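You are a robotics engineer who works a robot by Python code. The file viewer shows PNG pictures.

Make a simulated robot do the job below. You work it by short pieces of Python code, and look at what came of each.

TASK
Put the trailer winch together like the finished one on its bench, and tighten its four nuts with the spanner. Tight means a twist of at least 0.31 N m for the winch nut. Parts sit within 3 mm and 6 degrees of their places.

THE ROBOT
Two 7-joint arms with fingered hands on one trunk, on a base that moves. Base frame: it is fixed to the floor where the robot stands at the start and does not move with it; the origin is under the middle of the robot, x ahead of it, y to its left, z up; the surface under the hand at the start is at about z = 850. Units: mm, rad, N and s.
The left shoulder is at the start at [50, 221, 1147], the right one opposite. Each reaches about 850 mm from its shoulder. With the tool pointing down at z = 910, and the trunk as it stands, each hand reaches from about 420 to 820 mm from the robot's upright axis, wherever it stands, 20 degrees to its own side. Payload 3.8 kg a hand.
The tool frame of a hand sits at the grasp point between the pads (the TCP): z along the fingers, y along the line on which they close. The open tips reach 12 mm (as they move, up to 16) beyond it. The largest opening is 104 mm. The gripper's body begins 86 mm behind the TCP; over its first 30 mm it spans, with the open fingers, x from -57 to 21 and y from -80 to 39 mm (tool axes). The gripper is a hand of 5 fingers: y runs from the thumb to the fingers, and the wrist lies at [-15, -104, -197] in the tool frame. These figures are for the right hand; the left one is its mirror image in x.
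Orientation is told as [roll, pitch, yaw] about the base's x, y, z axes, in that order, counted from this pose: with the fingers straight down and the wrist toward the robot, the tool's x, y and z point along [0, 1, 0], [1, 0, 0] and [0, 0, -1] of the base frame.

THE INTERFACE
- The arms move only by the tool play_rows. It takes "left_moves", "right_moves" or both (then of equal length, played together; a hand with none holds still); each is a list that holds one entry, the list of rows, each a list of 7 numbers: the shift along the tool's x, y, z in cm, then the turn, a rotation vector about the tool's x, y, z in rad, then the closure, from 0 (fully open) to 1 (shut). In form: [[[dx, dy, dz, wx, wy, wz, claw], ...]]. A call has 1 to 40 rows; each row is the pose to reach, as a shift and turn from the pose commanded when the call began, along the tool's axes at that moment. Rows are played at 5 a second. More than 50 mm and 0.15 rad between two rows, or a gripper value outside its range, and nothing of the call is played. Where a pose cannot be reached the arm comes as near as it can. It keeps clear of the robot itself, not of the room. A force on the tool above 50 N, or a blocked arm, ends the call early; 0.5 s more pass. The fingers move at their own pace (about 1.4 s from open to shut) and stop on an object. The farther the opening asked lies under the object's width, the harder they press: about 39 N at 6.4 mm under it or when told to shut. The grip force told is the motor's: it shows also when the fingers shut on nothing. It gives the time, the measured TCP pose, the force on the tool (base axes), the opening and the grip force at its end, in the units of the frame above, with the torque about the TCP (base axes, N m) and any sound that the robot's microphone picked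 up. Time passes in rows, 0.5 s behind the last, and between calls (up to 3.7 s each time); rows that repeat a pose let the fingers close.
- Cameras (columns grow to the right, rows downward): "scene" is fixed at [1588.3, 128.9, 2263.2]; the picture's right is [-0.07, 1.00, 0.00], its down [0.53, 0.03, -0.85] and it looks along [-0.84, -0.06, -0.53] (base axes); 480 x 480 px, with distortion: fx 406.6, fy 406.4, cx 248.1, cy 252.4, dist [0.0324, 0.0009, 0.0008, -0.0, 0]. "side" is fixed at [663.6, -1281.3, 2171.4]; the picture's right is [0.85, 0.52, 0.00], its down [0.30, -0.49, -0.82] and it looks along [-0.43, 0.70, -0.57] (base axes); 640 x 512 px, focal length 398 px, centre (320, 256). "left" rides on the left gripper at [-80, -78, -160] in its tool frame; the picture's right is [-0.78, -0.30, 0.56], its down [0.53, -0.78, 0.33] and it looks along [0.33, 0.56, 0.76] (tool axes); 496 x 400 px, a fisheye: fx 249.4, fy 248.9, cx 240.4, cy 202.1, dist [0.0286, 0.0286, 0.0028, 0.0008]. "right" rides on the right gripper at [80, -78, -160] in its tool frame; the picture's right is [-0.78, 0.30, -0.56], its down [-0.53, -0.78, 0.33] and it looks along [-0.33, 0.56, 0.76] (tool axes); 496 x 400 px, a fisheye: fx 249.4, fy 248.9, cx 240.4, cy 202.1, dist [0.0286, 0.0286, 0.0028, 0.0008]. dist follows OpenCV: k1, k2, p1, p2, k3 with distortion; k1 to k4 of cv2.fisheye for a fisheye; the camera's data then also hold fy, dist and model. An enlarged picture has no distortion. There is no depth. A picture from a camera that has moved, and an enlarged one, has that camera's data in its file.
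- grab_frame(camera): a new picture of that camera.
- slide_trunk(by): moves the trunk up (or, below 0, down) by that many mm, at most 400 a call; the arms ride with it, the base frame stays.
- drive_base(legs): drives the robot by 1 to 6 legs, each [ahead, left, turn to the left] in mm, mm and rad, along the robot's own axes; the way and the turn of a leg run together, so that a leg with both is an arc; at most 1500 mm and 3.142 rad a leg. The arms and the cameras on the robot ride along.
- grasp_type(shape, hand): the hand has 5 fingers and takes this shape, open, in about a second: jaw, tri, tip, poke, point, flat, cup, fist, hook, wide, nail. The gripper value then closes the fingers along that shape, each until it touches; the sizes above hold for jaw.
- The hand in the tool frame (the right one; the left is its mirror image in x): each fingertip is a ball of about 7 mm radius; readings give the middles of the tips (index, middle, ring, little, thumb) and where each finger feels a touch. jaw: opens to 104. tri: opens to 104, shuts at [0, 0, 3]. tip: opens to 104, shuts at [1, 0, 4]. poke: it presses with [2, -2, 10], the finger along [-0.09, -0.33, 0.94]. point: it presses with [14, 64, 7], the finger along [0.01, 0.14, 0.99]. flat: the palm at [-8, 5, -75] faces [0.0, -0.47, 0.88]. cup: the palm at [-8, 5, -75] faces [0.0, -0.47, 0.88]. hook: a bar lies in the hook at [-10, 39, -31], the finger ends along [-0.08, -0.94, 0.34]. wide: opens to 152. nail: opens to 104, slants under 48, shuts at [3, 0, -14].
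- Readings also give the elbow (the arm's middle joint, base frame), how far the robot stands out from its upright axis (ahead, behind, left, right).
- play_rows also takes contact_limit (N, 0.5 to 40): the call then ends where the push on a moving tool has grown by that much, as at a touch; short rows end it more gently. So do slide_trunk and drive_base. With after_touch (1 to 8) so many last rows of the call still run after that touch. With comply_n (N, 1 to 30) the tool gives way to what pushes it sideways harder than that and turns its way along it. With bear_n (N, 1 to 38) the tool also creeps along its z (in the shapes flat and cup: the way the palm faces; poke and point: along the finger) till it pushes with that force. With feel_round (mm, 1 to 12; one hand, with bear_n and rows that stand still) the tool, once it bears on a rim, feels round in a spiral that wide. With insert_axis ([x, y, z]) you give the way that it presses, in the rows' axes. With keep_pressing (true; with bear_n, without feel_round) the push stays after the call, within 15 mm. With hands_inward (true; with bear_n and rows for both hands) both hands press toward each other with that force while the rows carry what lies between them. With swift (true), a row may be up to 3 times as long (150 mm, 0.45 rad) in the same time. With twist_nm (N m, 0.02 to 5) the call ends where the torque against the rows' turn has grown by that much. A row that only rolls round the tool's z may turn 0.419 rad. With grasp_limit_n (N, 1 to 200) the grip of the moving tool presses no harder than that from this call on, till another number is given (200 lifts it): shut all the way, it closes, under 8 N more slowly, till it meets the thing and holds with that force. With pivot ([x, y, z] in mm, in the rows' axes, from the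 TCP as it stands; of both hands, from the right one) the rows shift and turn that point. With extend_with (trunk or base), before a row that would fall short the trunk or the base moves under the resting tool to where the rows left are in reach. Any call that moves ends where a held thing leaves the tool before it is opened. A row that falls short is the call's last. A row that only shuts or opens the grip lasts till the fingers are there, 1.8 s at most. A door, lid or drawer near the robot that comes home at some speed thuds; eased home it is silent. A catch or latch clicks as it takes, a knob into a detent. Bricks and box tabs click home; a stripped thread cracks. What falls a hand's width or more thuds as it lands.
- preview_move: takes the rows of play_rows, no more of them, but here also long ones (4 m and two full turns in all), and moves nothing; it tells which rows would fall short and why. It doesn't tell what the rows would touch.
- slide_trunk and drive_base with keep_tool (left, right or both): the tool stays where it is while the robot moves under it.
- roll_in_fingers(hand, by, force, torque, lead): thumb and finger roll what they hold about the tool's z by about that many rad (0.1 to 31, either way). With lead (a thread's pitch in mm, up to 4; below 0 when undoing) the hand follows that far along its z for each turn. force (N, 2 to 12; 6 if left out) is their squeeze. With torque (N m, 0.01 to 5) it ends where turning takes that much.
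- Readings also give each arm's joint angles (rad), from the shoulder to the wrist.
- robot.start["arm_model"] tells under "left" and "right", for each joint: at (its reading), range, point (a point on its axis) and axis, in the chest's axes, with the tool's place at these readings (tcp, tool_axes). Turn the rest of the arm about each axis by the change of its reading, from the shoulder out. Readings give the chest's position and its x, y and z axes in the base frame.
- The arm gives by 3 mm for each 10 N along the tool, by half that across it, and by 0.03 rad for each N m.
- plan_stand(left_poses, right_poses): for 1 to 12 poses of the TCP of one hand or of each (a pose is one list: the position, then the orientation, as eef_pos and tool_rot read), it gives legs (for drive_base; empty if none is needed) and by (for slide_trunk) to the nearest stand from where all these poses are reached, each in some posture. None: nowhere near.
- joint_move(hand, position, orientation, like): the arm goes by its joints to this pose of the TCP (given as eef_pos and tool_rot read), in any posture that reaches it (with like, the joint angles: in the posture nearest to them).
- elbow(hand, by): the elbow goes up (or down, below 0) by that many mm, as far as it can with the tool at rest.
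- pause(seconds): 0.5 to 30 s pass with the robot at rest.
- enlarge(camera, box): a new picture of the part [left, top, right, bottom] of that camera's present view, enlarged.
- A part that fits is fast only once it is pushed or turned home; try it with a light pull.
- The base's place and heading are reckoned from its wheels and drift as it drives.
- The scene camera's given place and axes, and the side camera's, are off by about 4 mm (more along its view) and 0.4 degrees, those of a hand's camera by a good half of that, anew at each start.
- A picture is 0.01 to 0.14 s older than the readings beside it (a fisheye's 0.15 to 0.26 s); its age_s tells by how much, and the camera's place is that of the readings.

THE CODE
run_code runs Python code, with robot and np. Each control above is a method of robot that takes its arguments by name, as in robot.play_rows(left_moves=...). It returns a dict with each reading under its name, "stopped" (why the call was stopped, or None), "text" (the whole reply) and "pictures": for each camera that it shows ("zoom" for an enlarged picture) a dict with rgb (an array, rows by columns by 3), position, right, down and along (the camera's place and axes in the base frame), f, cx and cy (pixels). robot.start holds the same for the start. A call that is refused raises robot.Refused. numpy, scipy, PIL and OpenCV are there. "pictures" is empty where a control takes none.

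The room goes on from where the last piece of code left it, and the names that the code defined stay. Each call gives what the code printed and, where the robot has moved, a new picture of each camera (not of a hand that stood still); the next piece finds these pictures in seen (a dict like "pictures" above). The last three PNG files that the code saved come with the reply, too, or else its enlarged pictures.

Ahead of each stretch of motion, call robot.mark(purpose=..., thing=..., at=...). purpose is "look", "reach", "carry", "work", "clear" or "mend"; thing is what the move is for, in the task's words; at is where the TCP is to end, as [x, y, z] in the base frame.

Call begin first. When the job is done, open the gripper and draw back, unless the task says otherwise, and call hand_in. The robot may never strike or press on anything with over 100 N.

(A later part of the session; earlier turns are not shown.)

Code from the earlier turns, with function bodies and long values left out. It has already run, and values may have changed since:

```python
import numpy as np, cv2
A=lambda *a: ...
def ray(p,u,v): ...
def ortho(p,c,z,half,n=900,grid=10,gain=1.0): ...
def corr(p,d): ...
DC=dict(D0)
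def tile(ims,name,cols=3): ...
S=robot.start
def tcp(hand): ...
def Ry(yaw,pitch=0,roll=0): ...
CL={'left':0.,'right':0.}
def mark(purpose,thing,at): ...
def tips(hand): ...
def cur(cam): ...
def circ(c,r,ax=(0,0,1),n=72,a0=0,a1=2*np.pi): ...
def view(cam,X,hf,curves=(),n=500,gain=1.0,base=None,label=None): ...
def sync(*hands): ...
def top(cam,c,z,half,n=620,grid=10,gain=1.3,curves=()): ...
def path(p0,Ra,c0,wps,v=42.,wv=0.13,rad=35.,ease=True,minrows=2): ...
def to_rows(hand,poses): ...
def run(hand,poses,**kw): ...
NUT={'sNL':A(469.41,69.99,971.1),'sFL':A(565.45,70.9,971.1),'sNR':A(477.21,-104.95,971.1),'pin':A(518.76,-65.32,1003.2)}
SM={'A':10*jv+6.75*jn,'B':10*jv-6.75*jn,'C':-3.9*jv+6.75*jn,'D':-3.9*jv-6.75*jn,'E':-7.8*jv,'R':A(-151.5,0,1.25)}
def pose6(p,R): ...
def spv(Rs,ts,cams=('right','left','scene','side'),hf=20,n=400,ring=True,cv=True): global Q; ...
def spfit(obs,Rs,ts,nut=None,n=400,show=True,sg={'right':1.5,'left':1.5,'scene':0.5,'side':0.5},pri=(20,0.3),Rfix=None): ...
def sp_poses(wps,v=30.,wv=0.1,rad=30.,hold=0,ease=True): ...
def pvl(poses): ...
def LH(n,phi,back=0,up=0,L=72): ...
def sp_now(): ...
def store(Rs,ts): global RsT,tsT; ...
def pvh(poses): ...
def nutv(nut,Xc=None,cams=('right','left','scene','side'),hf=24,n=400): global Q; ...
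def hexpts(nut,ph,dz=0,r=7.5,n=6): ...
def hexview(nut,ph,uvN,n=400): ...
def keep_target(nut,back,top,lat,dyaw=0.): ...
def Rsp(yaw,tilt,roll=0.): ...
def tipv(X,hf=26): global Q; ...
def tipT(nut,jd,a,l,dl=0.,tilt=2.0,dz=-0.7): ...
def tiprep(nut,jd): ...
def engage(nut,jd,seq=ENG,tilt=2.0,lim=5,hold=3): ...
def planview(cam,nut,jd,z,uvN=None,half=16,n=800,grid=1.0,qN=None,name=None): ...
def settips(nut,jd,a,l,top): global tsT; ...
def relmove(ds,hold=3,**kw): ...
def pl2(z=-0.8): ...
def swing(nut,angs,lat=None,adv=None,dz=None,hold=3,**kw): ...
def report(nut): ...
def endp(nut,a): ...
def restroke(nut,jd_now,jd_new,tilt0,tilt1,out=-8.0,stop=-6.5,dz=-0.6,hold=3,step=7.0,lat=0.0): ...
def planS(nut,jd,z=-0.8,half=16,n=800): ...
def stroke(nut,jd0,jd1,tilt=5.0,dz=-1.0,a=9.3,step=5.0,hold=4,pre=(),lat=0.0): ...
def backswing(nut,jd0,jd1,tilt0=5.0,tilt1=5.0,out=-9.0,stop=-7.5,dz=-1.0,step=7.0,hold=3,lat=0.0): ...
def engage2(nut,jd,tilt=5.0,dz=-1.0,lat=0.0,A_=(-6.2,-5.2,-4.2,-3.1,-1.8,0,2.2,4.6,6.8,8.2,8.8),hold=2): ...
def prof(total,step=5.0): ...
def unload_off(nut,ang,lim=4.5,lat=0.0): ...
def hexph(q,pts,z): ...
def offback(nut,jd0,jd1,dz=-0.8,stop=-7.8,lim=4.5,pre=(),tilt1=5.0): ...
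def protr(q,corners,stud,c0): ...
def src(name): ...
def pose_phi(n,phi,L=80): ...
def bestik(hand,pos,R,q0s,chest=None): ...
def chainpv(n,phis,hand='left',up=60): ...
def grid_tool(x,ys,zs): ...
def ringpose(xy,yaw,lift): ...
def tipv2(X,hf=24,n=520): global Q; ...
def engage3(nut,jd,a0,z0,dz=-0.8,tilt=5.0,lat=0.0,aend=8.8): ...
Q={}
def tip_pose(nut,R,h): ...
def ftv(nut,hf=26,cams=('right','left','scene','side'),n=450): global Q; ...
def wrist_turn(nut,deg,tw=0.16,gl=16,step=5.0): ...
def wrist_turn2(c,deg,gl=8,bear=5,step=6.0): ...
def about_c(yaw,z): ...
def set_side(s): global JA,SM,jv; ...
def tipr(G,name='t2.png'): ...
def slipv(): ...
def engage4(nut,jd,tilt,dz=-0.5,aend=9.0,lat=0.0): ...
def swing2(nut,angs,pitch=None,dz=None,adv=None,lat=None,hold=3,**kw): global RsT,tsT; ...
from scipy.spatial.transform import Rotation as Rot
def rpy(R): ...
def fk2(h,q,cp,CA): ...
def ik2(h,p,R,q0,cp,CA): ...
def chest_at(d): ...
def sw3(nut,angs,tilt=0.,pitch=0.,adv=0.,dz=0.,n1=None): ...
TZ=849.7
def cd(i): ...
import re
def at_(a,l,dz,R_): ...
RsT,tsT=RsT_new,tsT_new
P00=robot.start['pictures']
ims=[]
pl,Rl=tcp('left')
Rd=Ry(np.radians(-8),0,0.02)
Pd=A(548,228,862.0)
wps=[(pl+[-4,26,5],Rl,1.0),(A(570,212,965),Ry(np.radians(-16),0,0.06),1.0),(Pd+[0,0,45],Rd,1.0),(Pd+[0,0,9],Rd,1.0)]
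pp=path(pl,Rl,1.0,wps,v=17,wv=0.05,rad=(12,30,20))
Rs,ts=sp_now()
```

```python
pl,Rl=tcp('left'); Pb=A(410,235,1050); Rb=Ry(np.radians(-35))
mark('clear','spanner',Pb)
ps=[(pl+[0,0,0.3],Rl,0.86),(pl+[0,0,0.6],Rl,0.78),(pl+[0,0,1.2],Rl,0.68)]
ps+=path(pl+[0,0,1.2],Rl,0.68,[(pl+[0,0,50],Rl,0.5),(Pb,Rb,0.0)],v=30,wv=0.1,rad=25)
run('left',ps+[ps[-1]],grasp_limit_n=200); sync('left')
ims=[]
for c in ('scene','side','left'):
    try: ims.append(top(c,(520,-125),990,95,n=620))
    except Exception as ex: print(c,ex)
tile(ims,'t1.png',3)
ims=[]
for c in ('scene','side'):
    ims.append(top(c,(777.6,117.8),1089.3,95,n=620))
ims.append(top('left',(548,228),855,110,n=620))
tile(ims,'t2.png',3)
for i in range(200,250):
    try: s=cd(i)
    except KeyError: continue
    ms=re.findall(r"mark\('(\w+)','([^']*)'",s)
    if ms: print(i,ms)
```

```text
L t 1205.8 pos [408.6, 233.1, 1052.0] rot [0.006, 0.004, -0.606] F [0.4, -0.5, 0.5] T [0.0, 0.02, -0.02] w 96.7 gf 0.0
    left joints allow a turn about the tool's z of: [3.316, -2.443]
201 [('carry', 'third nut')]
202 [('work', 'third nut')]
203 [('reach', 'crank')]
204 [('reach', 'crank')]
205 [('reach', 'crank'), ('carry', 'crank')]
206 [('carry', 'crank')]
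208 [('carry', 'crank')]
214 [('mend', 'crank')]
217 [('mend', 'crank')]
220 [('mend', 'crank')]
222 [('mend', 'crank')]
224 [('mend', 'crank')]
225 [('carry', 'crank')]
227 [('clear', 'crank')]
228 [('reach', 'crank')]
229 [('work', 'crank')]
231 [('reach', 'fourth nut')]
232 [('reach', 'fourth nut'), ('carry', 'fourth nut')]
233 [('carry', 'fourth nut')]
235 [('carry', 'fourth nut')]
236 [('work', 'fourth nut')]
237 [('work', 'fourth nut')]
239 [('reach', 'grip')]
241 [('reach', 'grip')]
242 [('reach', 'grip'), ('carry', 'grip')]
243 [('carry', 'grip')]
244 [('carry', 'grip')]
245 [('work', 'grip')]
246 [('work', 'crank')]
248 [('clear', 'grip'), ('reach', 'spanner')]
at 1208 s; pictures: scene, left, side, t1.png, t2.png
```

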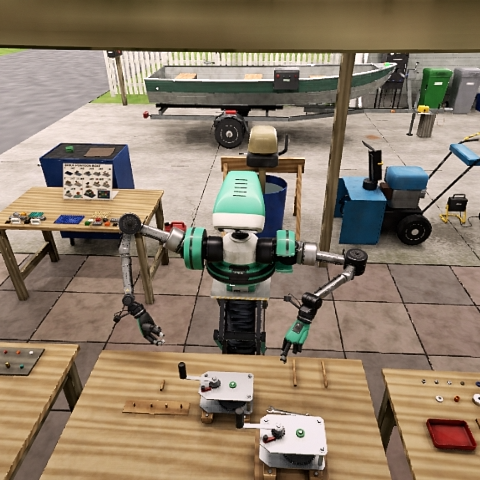

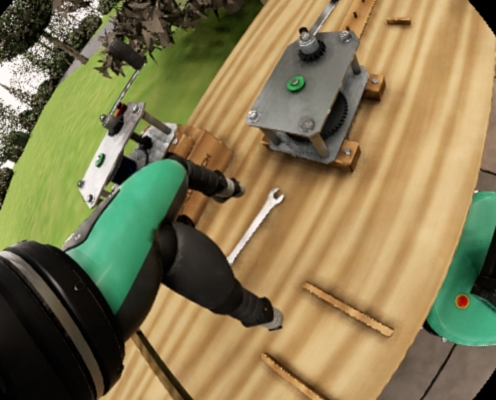

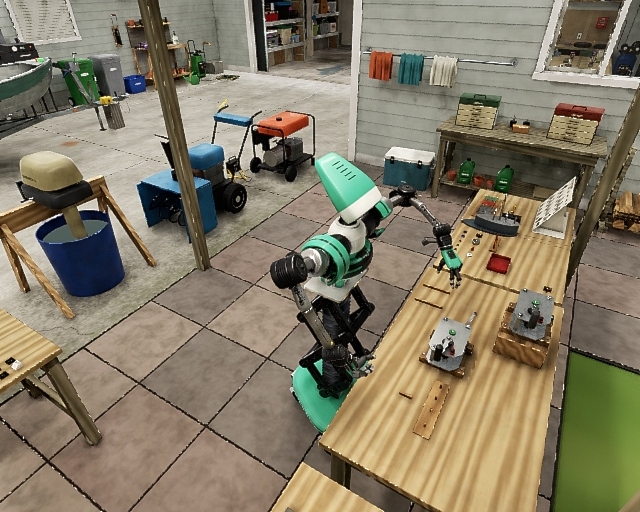

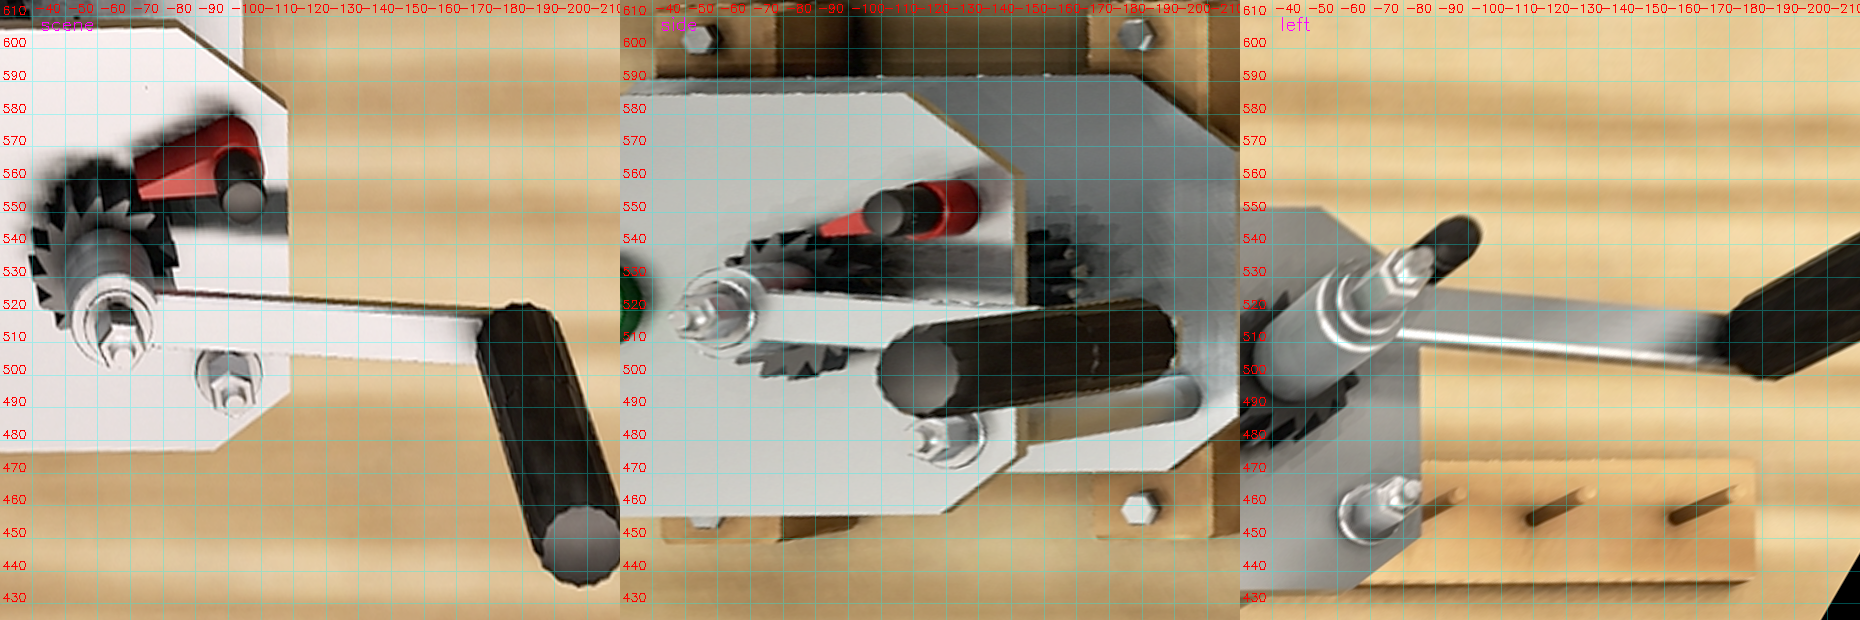

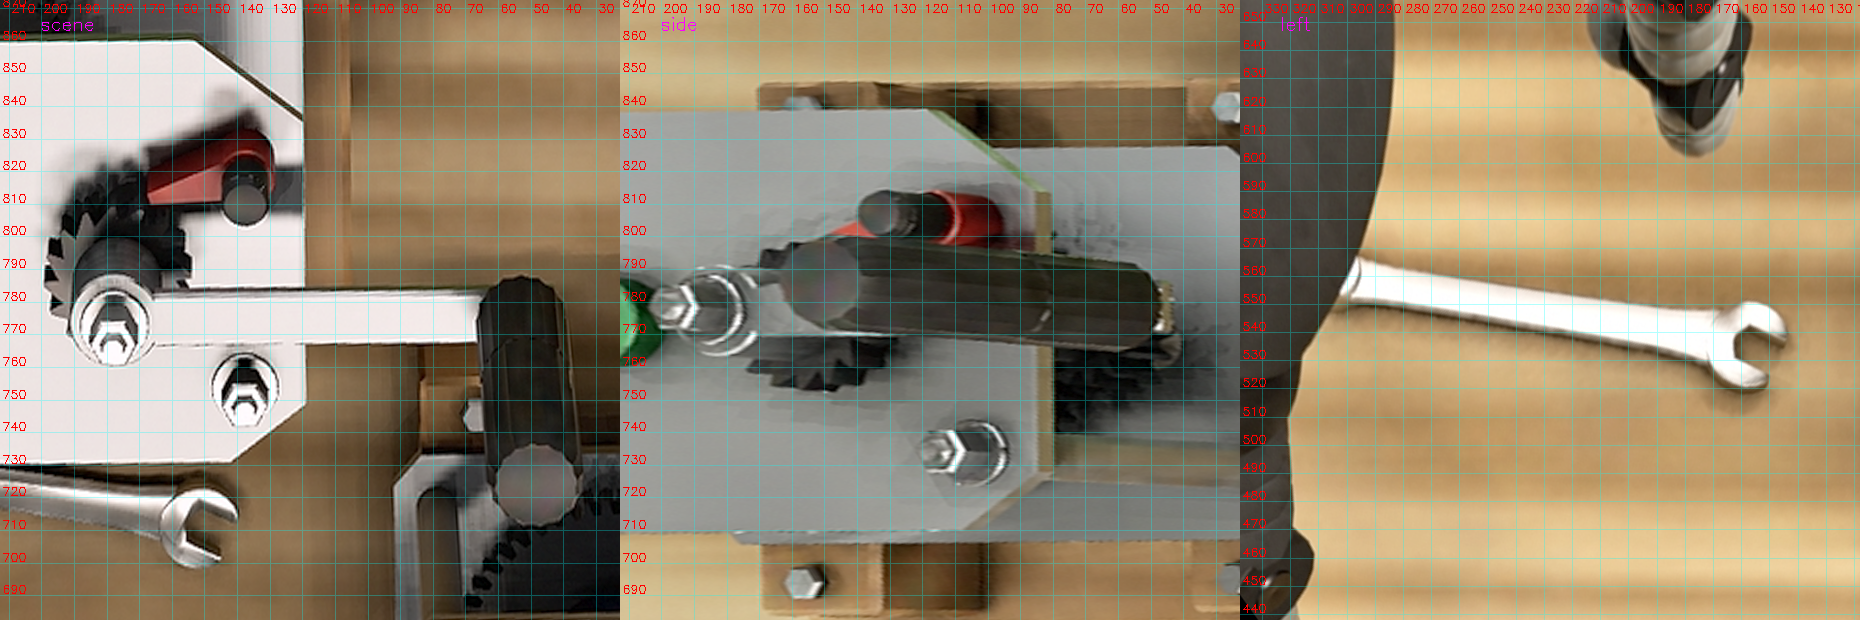

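```python
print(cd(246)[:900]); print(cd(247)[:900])
OFF=A(257.6,242.8,99.3); ims=[]
for k,X in (('m',A(510.5,-189,1059.5)),('f',A(520,-189,1059.5)+OFF)):
    for c in ('scene','side'):
        im,q=view(c,X,20,[circ(X,11.5,n=24)],n=450,gain=1.6); ims.append(im); Q[k,c]=q
tile(ims,'t1.png',4)
print(tcp('right'),S['right_fingertips'],CL)
```

```text
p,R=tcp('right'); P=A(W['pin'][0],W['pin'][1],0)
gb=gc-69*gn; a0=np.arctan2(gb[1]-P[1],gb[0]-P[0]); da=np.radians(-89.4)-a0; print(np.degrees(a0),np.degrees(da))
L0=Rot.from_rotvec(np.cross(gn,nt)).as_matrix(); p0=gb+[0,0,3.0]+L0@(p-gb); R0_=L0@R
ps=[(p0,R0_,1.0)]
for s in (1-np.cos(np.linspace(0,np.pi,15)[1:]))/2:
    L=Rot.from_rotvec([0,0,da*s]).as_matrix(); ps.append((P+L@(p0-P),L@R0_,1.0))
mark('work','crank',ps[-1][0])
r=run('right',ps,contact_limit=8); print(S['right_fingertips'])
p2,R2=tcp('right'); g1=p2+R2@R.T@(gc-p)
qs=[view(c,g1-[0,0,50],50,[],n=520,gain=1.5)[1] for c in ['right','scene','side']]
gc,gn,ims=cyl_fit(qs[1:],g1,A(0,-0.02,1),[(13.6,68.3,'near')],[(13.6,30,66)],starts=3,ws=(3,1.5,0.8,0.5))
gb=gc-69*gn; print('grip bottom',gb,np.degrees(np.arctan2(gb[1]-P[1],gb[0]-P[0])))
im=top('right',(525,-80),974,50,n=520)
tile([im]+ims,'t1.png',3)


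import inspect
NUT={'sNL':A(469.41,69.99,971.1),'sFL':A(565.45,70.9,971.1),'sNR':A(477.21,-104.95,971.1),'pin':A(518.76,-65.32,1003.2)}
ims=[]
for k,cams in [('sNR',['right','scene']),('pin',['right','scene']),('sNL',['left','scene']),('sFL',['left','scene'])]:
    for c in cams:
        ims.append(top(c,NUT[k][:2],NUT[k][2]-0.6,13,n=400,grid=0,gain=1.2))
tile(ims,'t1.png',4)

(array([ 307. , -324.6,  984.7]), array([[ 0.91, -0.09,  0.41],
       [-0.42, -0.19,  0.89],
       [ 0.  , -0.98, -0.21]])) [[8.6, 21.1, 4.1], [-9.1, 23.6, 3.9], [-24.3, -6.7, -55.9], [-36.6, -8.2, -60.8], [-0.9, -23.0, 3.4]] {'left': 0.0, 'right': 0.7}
at 1211 s; pictures: t1.png
```

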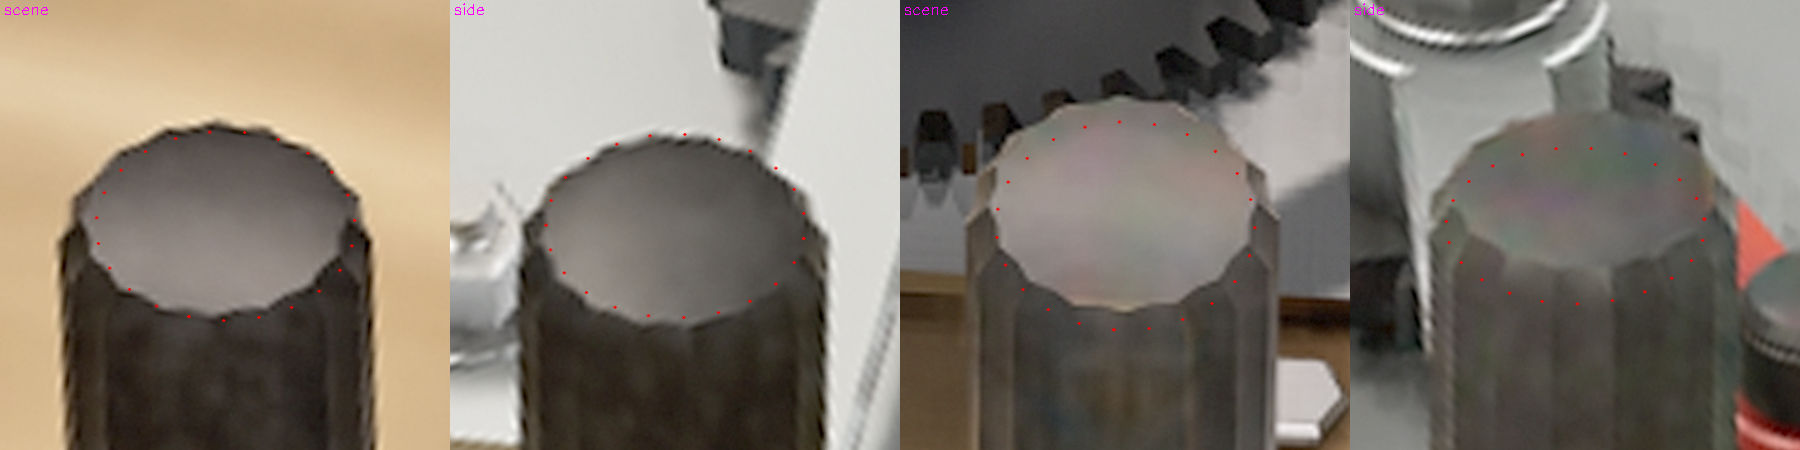

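```python
def tri2(obs):
    M=np.zeros((3,3)); b=np.zeros(3)
    for q_,u_,v_ in obs:
        d_=ray(q_,u_,v_); d_=d_/np.linalg.norm(d_); P_=np.eye(3)-np.outer(d_,d_); M+=P_; b+=P_@np.array(q_['position'])
    return np.linalg.solve(M,b)
gm=tri2([(Q['m','scene'],217,221),(Q['m','side'],225,231)]); gf=tri2([(Q['f','scene'],221,204),(Q['f','side'],232,189)])
print(gm,gf-OFF,np.degrees(np.arctan2(*(gm-NUT['pin'])[1::-1])),np.degrees(np.arctan2(*(gf-OFF-NUT['pin'])[1::-1])))
pr,Rr_=tcp('right'); tipT_=A(8.6,21.1,4.1)
Rp=Rot.from_euler('z',np.radians(-12)).as_matrix()@Rr_
Xi=A(gm[0]-13.7-7.3-5,gm[1]-0.5,1008); Pp=Xi-Rp@tipT_
pp=path(pr,Rr_,0.7,[(Pp+[-40,-22,4],Rp,0.7),(Pp,Rp,0.7)],v=22,wv=0.06,rad=25)
print(Pp,len(pp),robot.preview_move(right_moves=[to_rows('right',pp+[(Pp+[16,0,0],Rp,0.7)])])['text'].split('\n')[0][:300])
for k,t_ in enumerate(S['right_fingertips']): print(k,(Pp+Rp@np.array(t_)).round(1))
```

```text
[ 510.54 -189.81 1059.68] [ 520.66 -189.26 1063.6 ] -93.77921030665863 -89.12282729391632
[ 477.91 -184.81 1029.49] 13 every row is in reach
0 [ 484.5 -190.3 1008. ]
1 [ 469.9 -180.3 1005.6]
2 [ 426.6 -213.  1047.8]
3 [ 414.1 -209.2 1050.3]
4 [ 482.1 -177.7 1051.3]
at 1213 s; pictures: scene, side
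```

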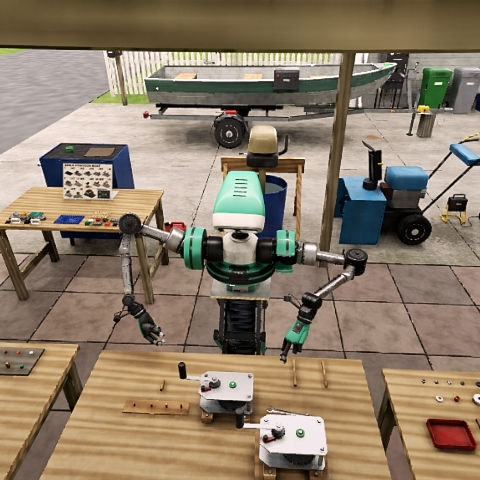

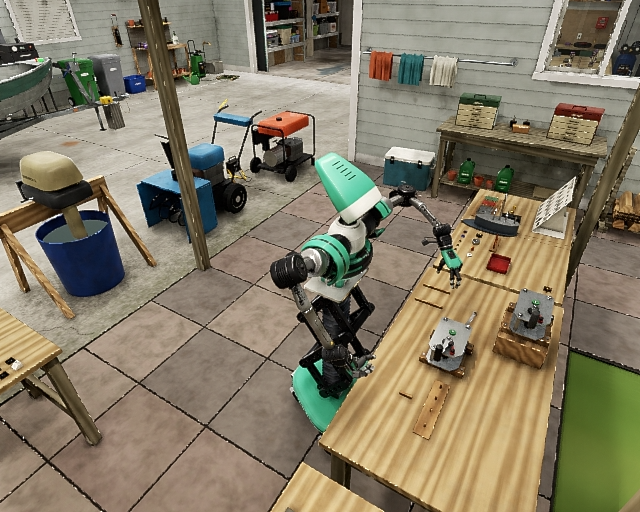

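```python
ims=[]
for k,X in (('m',NUT['pin']+[0,0,-3]),('f',NUT['pin']+[0,0,-3]+OFF)):
    for c in ('scene','side'):
        im,q=view(c,X,20,[circ(X+[0,0,5.6],3,n=10)],n=450,gain=1.2); ims.append(im); Q['p'+k,c]=q
for k,X in (('m',A(510.5,-189.5,990)),('f',A(520.5,-189.3,990)+OFF)):
    for c in ('scene','side'):
        im,q=view(c,X,24,[circ(X,13.7,n=30)],n=450,gain=1.6); ims.append(im); Q['b'+k,c]=q
tile(ims,'t1.png',4)
ims=[]
for k,X in (('m',A(515,-130,1015)),('f',A(520,-130,1015)+OFF)):
    im,q=view('right',X,85,[],n=800,gain=1.4); ims.append(im); Q['r'+k]=q
tile(ims,'t2.png',2)
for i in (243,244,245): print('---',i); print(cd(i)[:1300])
```

```text
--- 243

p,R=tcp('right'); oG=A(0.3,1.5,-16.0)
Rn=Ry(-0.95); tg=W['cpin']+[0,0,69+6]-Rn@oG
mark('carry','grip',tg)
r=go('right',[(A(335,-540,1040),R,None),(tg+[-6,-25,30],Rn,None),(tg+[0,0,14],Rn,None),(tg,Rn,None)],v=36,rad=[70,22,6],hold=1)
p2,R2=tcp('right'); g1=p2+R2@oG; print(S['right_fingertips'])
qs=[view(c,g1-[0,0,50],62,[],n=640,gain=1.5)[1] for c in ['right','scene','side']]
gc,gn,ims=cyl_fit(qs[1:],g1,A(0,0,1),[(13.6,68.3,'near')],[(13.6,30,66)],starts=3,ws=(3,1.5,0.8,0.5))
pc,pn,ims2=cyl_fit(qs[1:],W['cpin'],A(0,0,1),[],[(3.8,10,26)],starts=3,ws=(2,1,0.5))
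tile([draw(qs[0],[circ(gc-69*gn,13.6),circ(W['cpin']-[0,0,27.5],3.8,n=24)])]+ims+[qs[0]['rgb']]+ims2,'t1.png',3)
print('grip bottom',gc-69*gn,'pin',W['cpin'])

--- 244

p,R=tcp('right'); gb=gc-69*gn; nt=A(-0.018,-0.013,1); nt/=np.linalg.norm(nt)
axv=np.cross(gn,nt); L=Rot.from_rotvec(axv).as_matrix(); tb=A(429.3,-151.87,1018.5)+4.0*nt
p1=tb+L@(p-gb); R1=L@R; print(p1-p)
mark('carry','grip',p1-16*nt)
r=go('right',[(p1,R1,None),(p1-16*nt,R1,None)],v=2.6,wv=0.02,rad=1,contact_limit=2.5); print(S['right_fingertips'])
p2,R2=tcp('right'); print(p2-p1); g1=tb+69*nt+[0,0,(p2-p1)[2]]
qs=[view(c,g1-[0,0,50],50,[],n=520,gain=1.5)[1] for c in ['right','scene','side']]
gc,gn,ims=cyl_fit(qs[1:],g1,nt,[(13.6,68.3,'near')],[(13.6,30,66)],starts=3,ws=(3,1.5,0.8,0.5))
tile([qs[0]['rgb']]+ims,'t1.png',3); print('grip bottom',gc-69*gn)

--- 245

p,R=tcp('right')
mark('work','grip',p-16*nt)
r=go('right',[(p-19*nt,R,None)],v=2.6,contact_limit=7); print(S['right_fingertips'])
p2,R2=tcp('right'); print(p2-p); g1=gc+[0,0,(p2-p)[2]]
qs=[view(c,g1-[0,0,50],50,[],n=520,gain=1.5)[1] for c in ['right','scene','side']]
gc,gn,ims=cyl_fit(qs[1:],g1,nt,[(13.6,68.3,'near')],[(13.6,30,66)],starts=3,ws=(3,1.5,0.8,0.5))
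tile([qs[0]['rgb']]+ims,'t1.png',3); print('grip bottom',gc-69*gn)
at 1217 s; pictures: t1.png, t2.png
```

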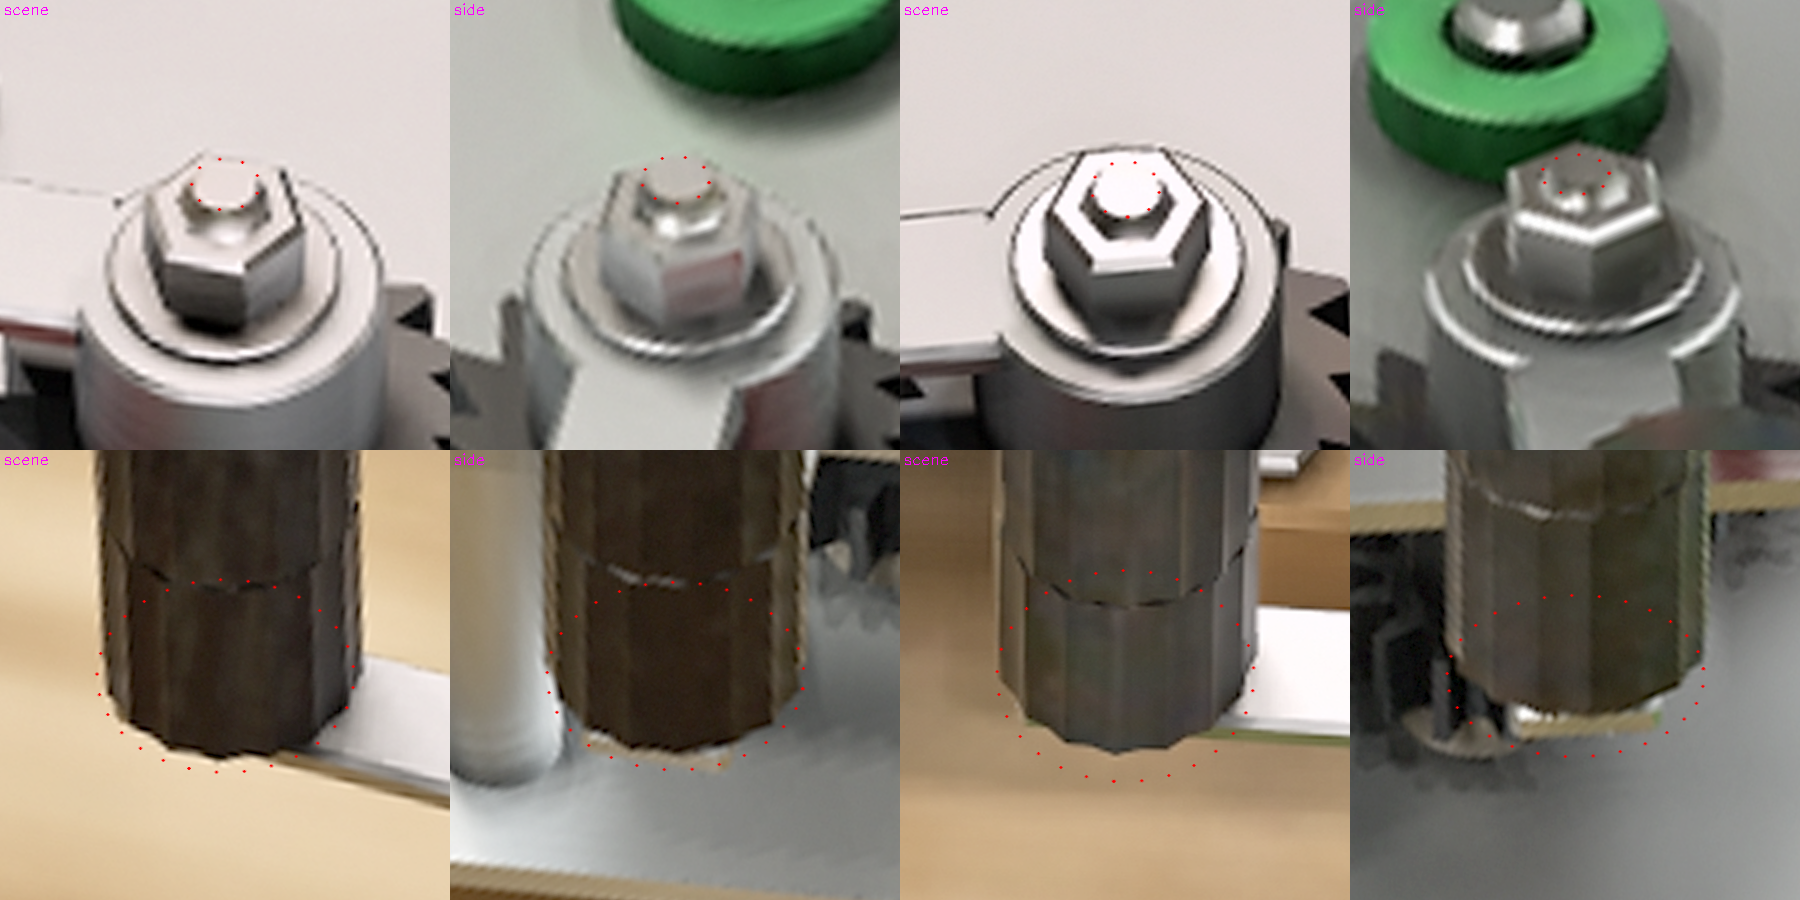

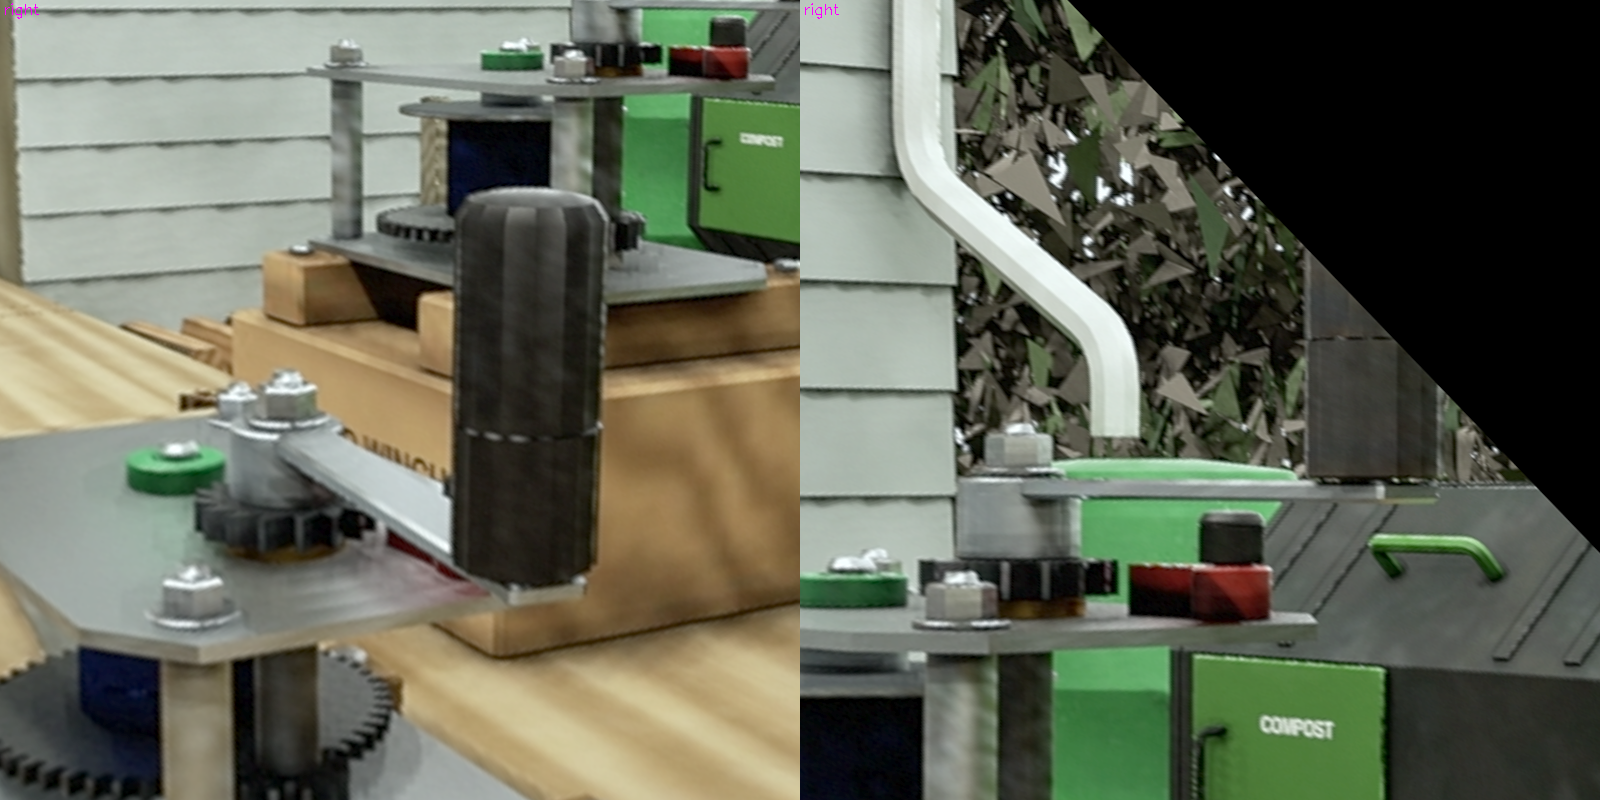

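```python
mark('reach','crank',Pp)
run('right',pp+[pp[-1]]*2); sync('right'); T=tips('right'); print(T[[0,1,4]])
ims=[]
for c in ('right','scene','side'):
    im,q=view(c,A(497,-190,1012),36,[circ(T[0],7.3,ax=T[0]-np.array(cur(c)['position']),n=20),circ(A(gm[0],gm[1]+0.7,1008),13.7,n=30)],n=600,gain=1.5); ims.append(im); Q['k',c]=q
tile(ims,'t1.png',3)
```

```text
R t 1221.3 pos [478.2, -184.1, 1029.7] rot [0.017, 1.361, -2.195] F [0.0, -0.1, -0.1] T [-0.01, 0.03, 0.03] w 29.3 gf 0.0
    left_mean force: [-0.14, 0.11, -0.07] | right_mean force: [-0.06, 0.04, -0.03] | right joints allow a turn about the tool's z of: [1.745, -1.92]
[[ 484.33 -189.24 1008.79]
 [ 469.71 -179.24 1006.33]
 [ 481.66 -176.68 1052.04]]
at 1222 s; pictures: scene, right, side, t1.png
```

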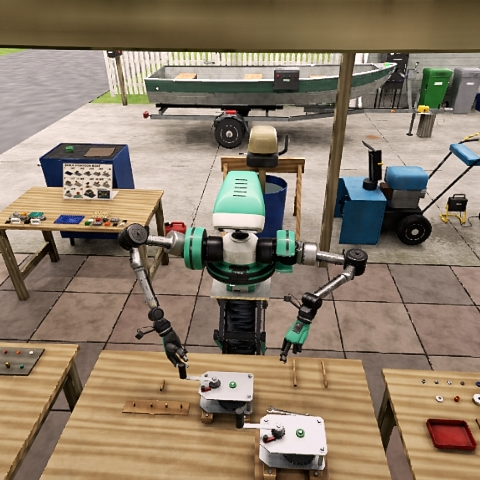

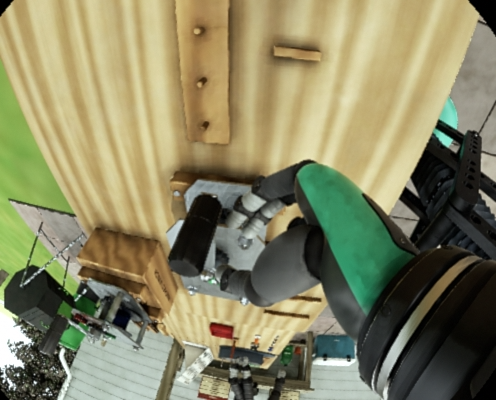

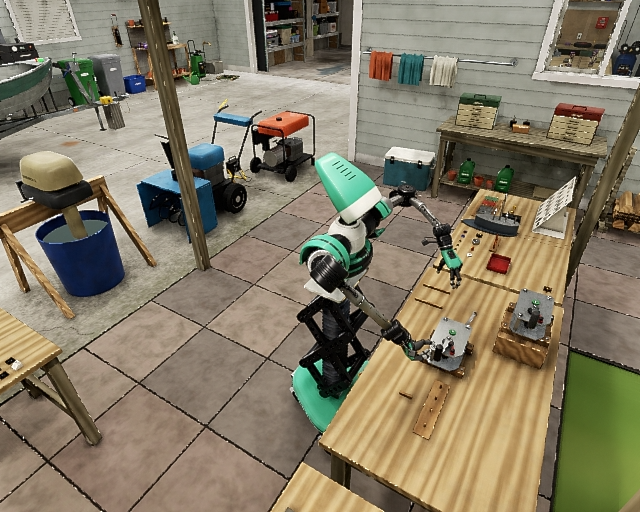

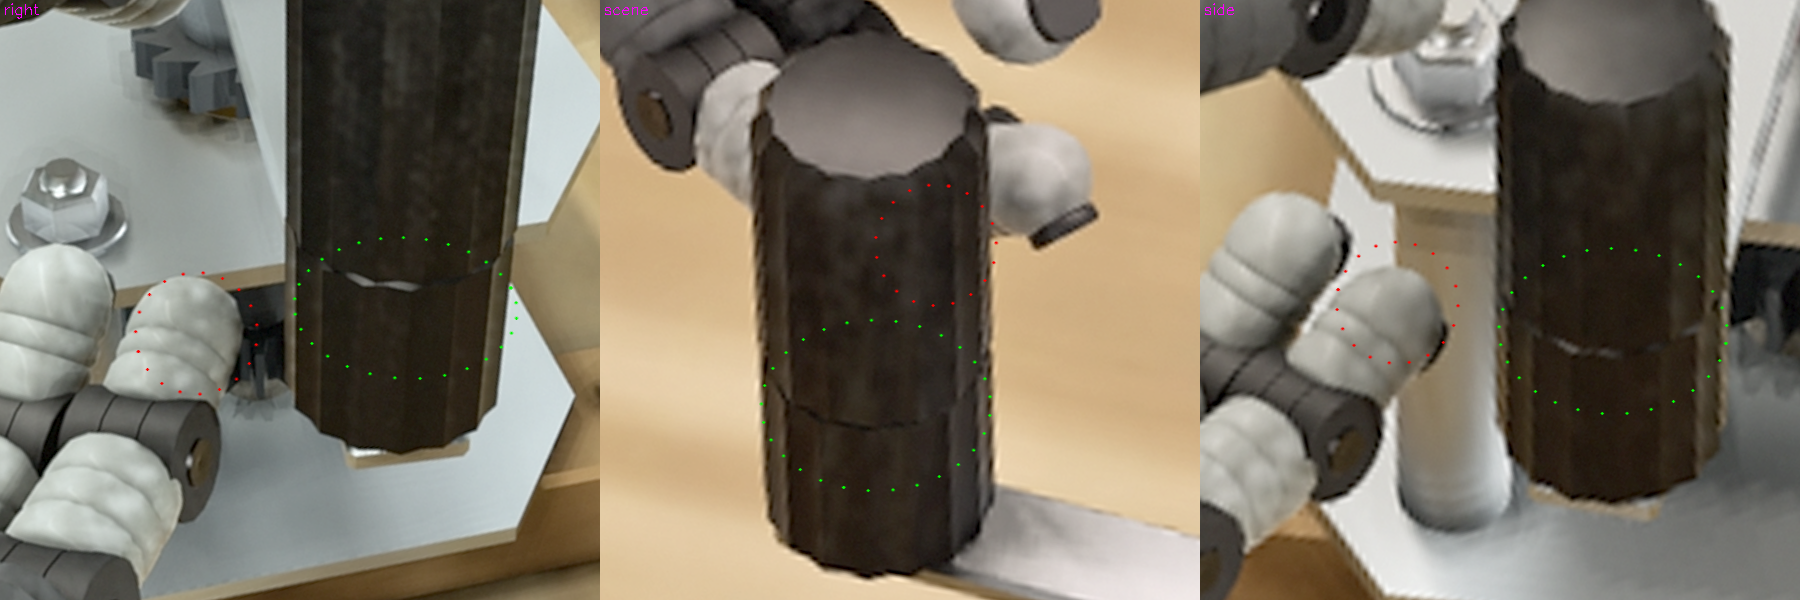

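```python
pr,Rr_=tcp('right'); mark('work','crank (turn it to the model\'s direction)',pr+[15.5,0,0])
run('right',[(pr+[d_,0,0],Rr_,0.7) for d_ in (2,4.2,6,7.8,9.6,11.4,13,14.3,15.1,15.5,15.5,15.5)],contact_limit=2.0)
ims=[]
for c in ('scene','side'):
    im,q=view(c,A(520.5,-189.5,1059.6),20,[circ(A(520.5,-189.5,1059.6),11.5,n=24)],n=450,gain=1.6); ims.append(im); Q['m',c]=q
for c in ('scene','side'):
    im,q=view(c,NUT['pin']-[0,0,2],12,[],n=450,gain=1.1); ims.append(im); Q['p',c]=q
tile(ims,'t1.png',4)
```

```text
R t 1224.7 pos [491.8, -184.3, 1028.4] rot [0.017, 1.36, -2.195] F [0.3, -0.9, 0.3] T [-0.03, 0.0, 0.01] w 30.2 gf 0.0
    left_mean force: [-0.01, -0.32, 0.36] | right_mean force: [-0.24, 0.01, 0.21] | right joints allow a turn about the tool's z of: [1.571, -1.92]
at 1225 s; pictures: scene, right, side, t1.png
```

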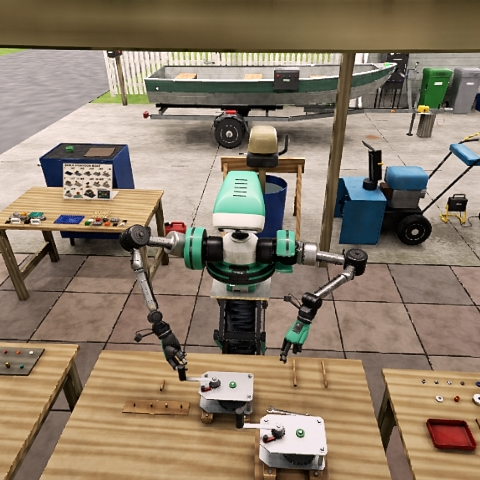

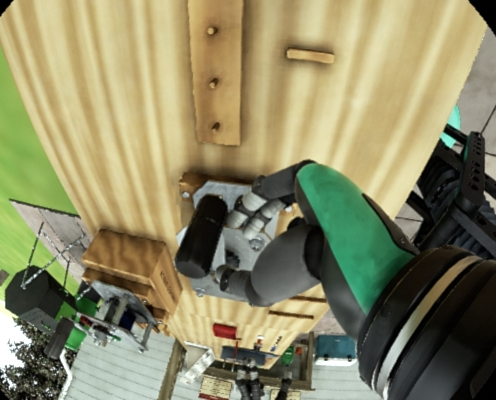

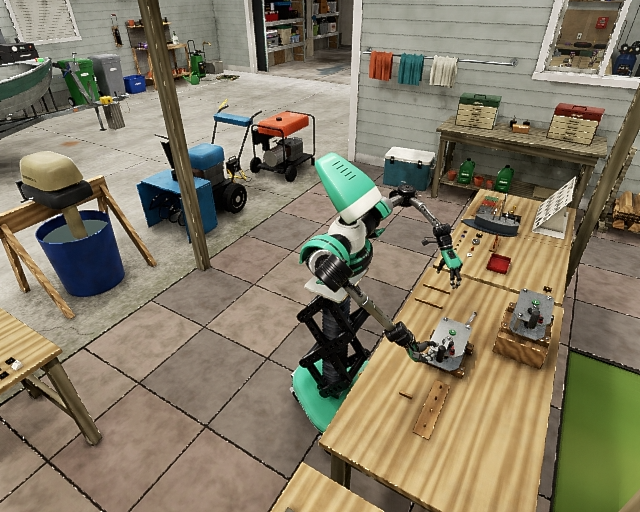

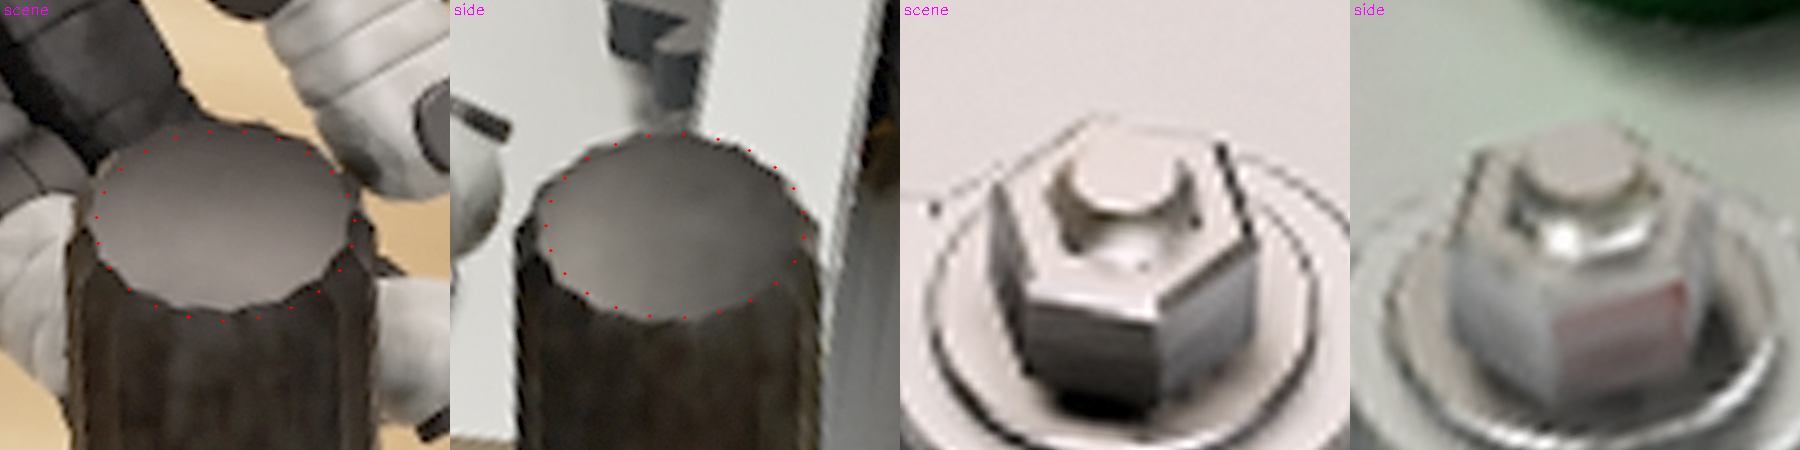

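```python
pr,Rr_=tcp('right'); Pb=A(330,-320,1030)
mark('clear','crank',Pb)
pp=path(pr,Rr_,0.7,[(pr+[-28,-6,0],Rr_,0.7),(Pb,Rr_,0.0)],v=26,wv=0.08,rad=14)
run('right',pp+[pp[-1]]*2)
ims=[]
for c in ('scene','side'):
    for X in (A(518,-45,950),A(518,-45,950)+OFF):
        im,q=view(c,X,160,[],n=800,gain=1.3); ims.append(im)
tile(ims,'t1.png',2)
ims=[]
for X in (A(525,-80,975),A(525,-80,975)+OFF):
    ims.append(top('scene',X[:2],X[2],48,n=600,grid=0))
for X in (A(525,-80,975),):
    ims.append(top('side',X[:2],X[2],48,n=600,grid=0))
tile(ims,'t2.png',3)
```

```text
R t 1228.4 pos [332.3, -321.5, 1031.9] rot [0.017, 1.361, -2.195] F [0.0, 0.4, -0.6] T [0.0, 0.01, -0.02] w 101.3 gf 0.1
    left_mean force: [0.18, 0.13, 0.04] | right_mean force: [-0.22, 0.26, -0.01] | right joints allow a turn about the tool's z of: [5.934, -1.396]
at 1232 s; pictures: scene, right, side, t1.png, t2.png
```

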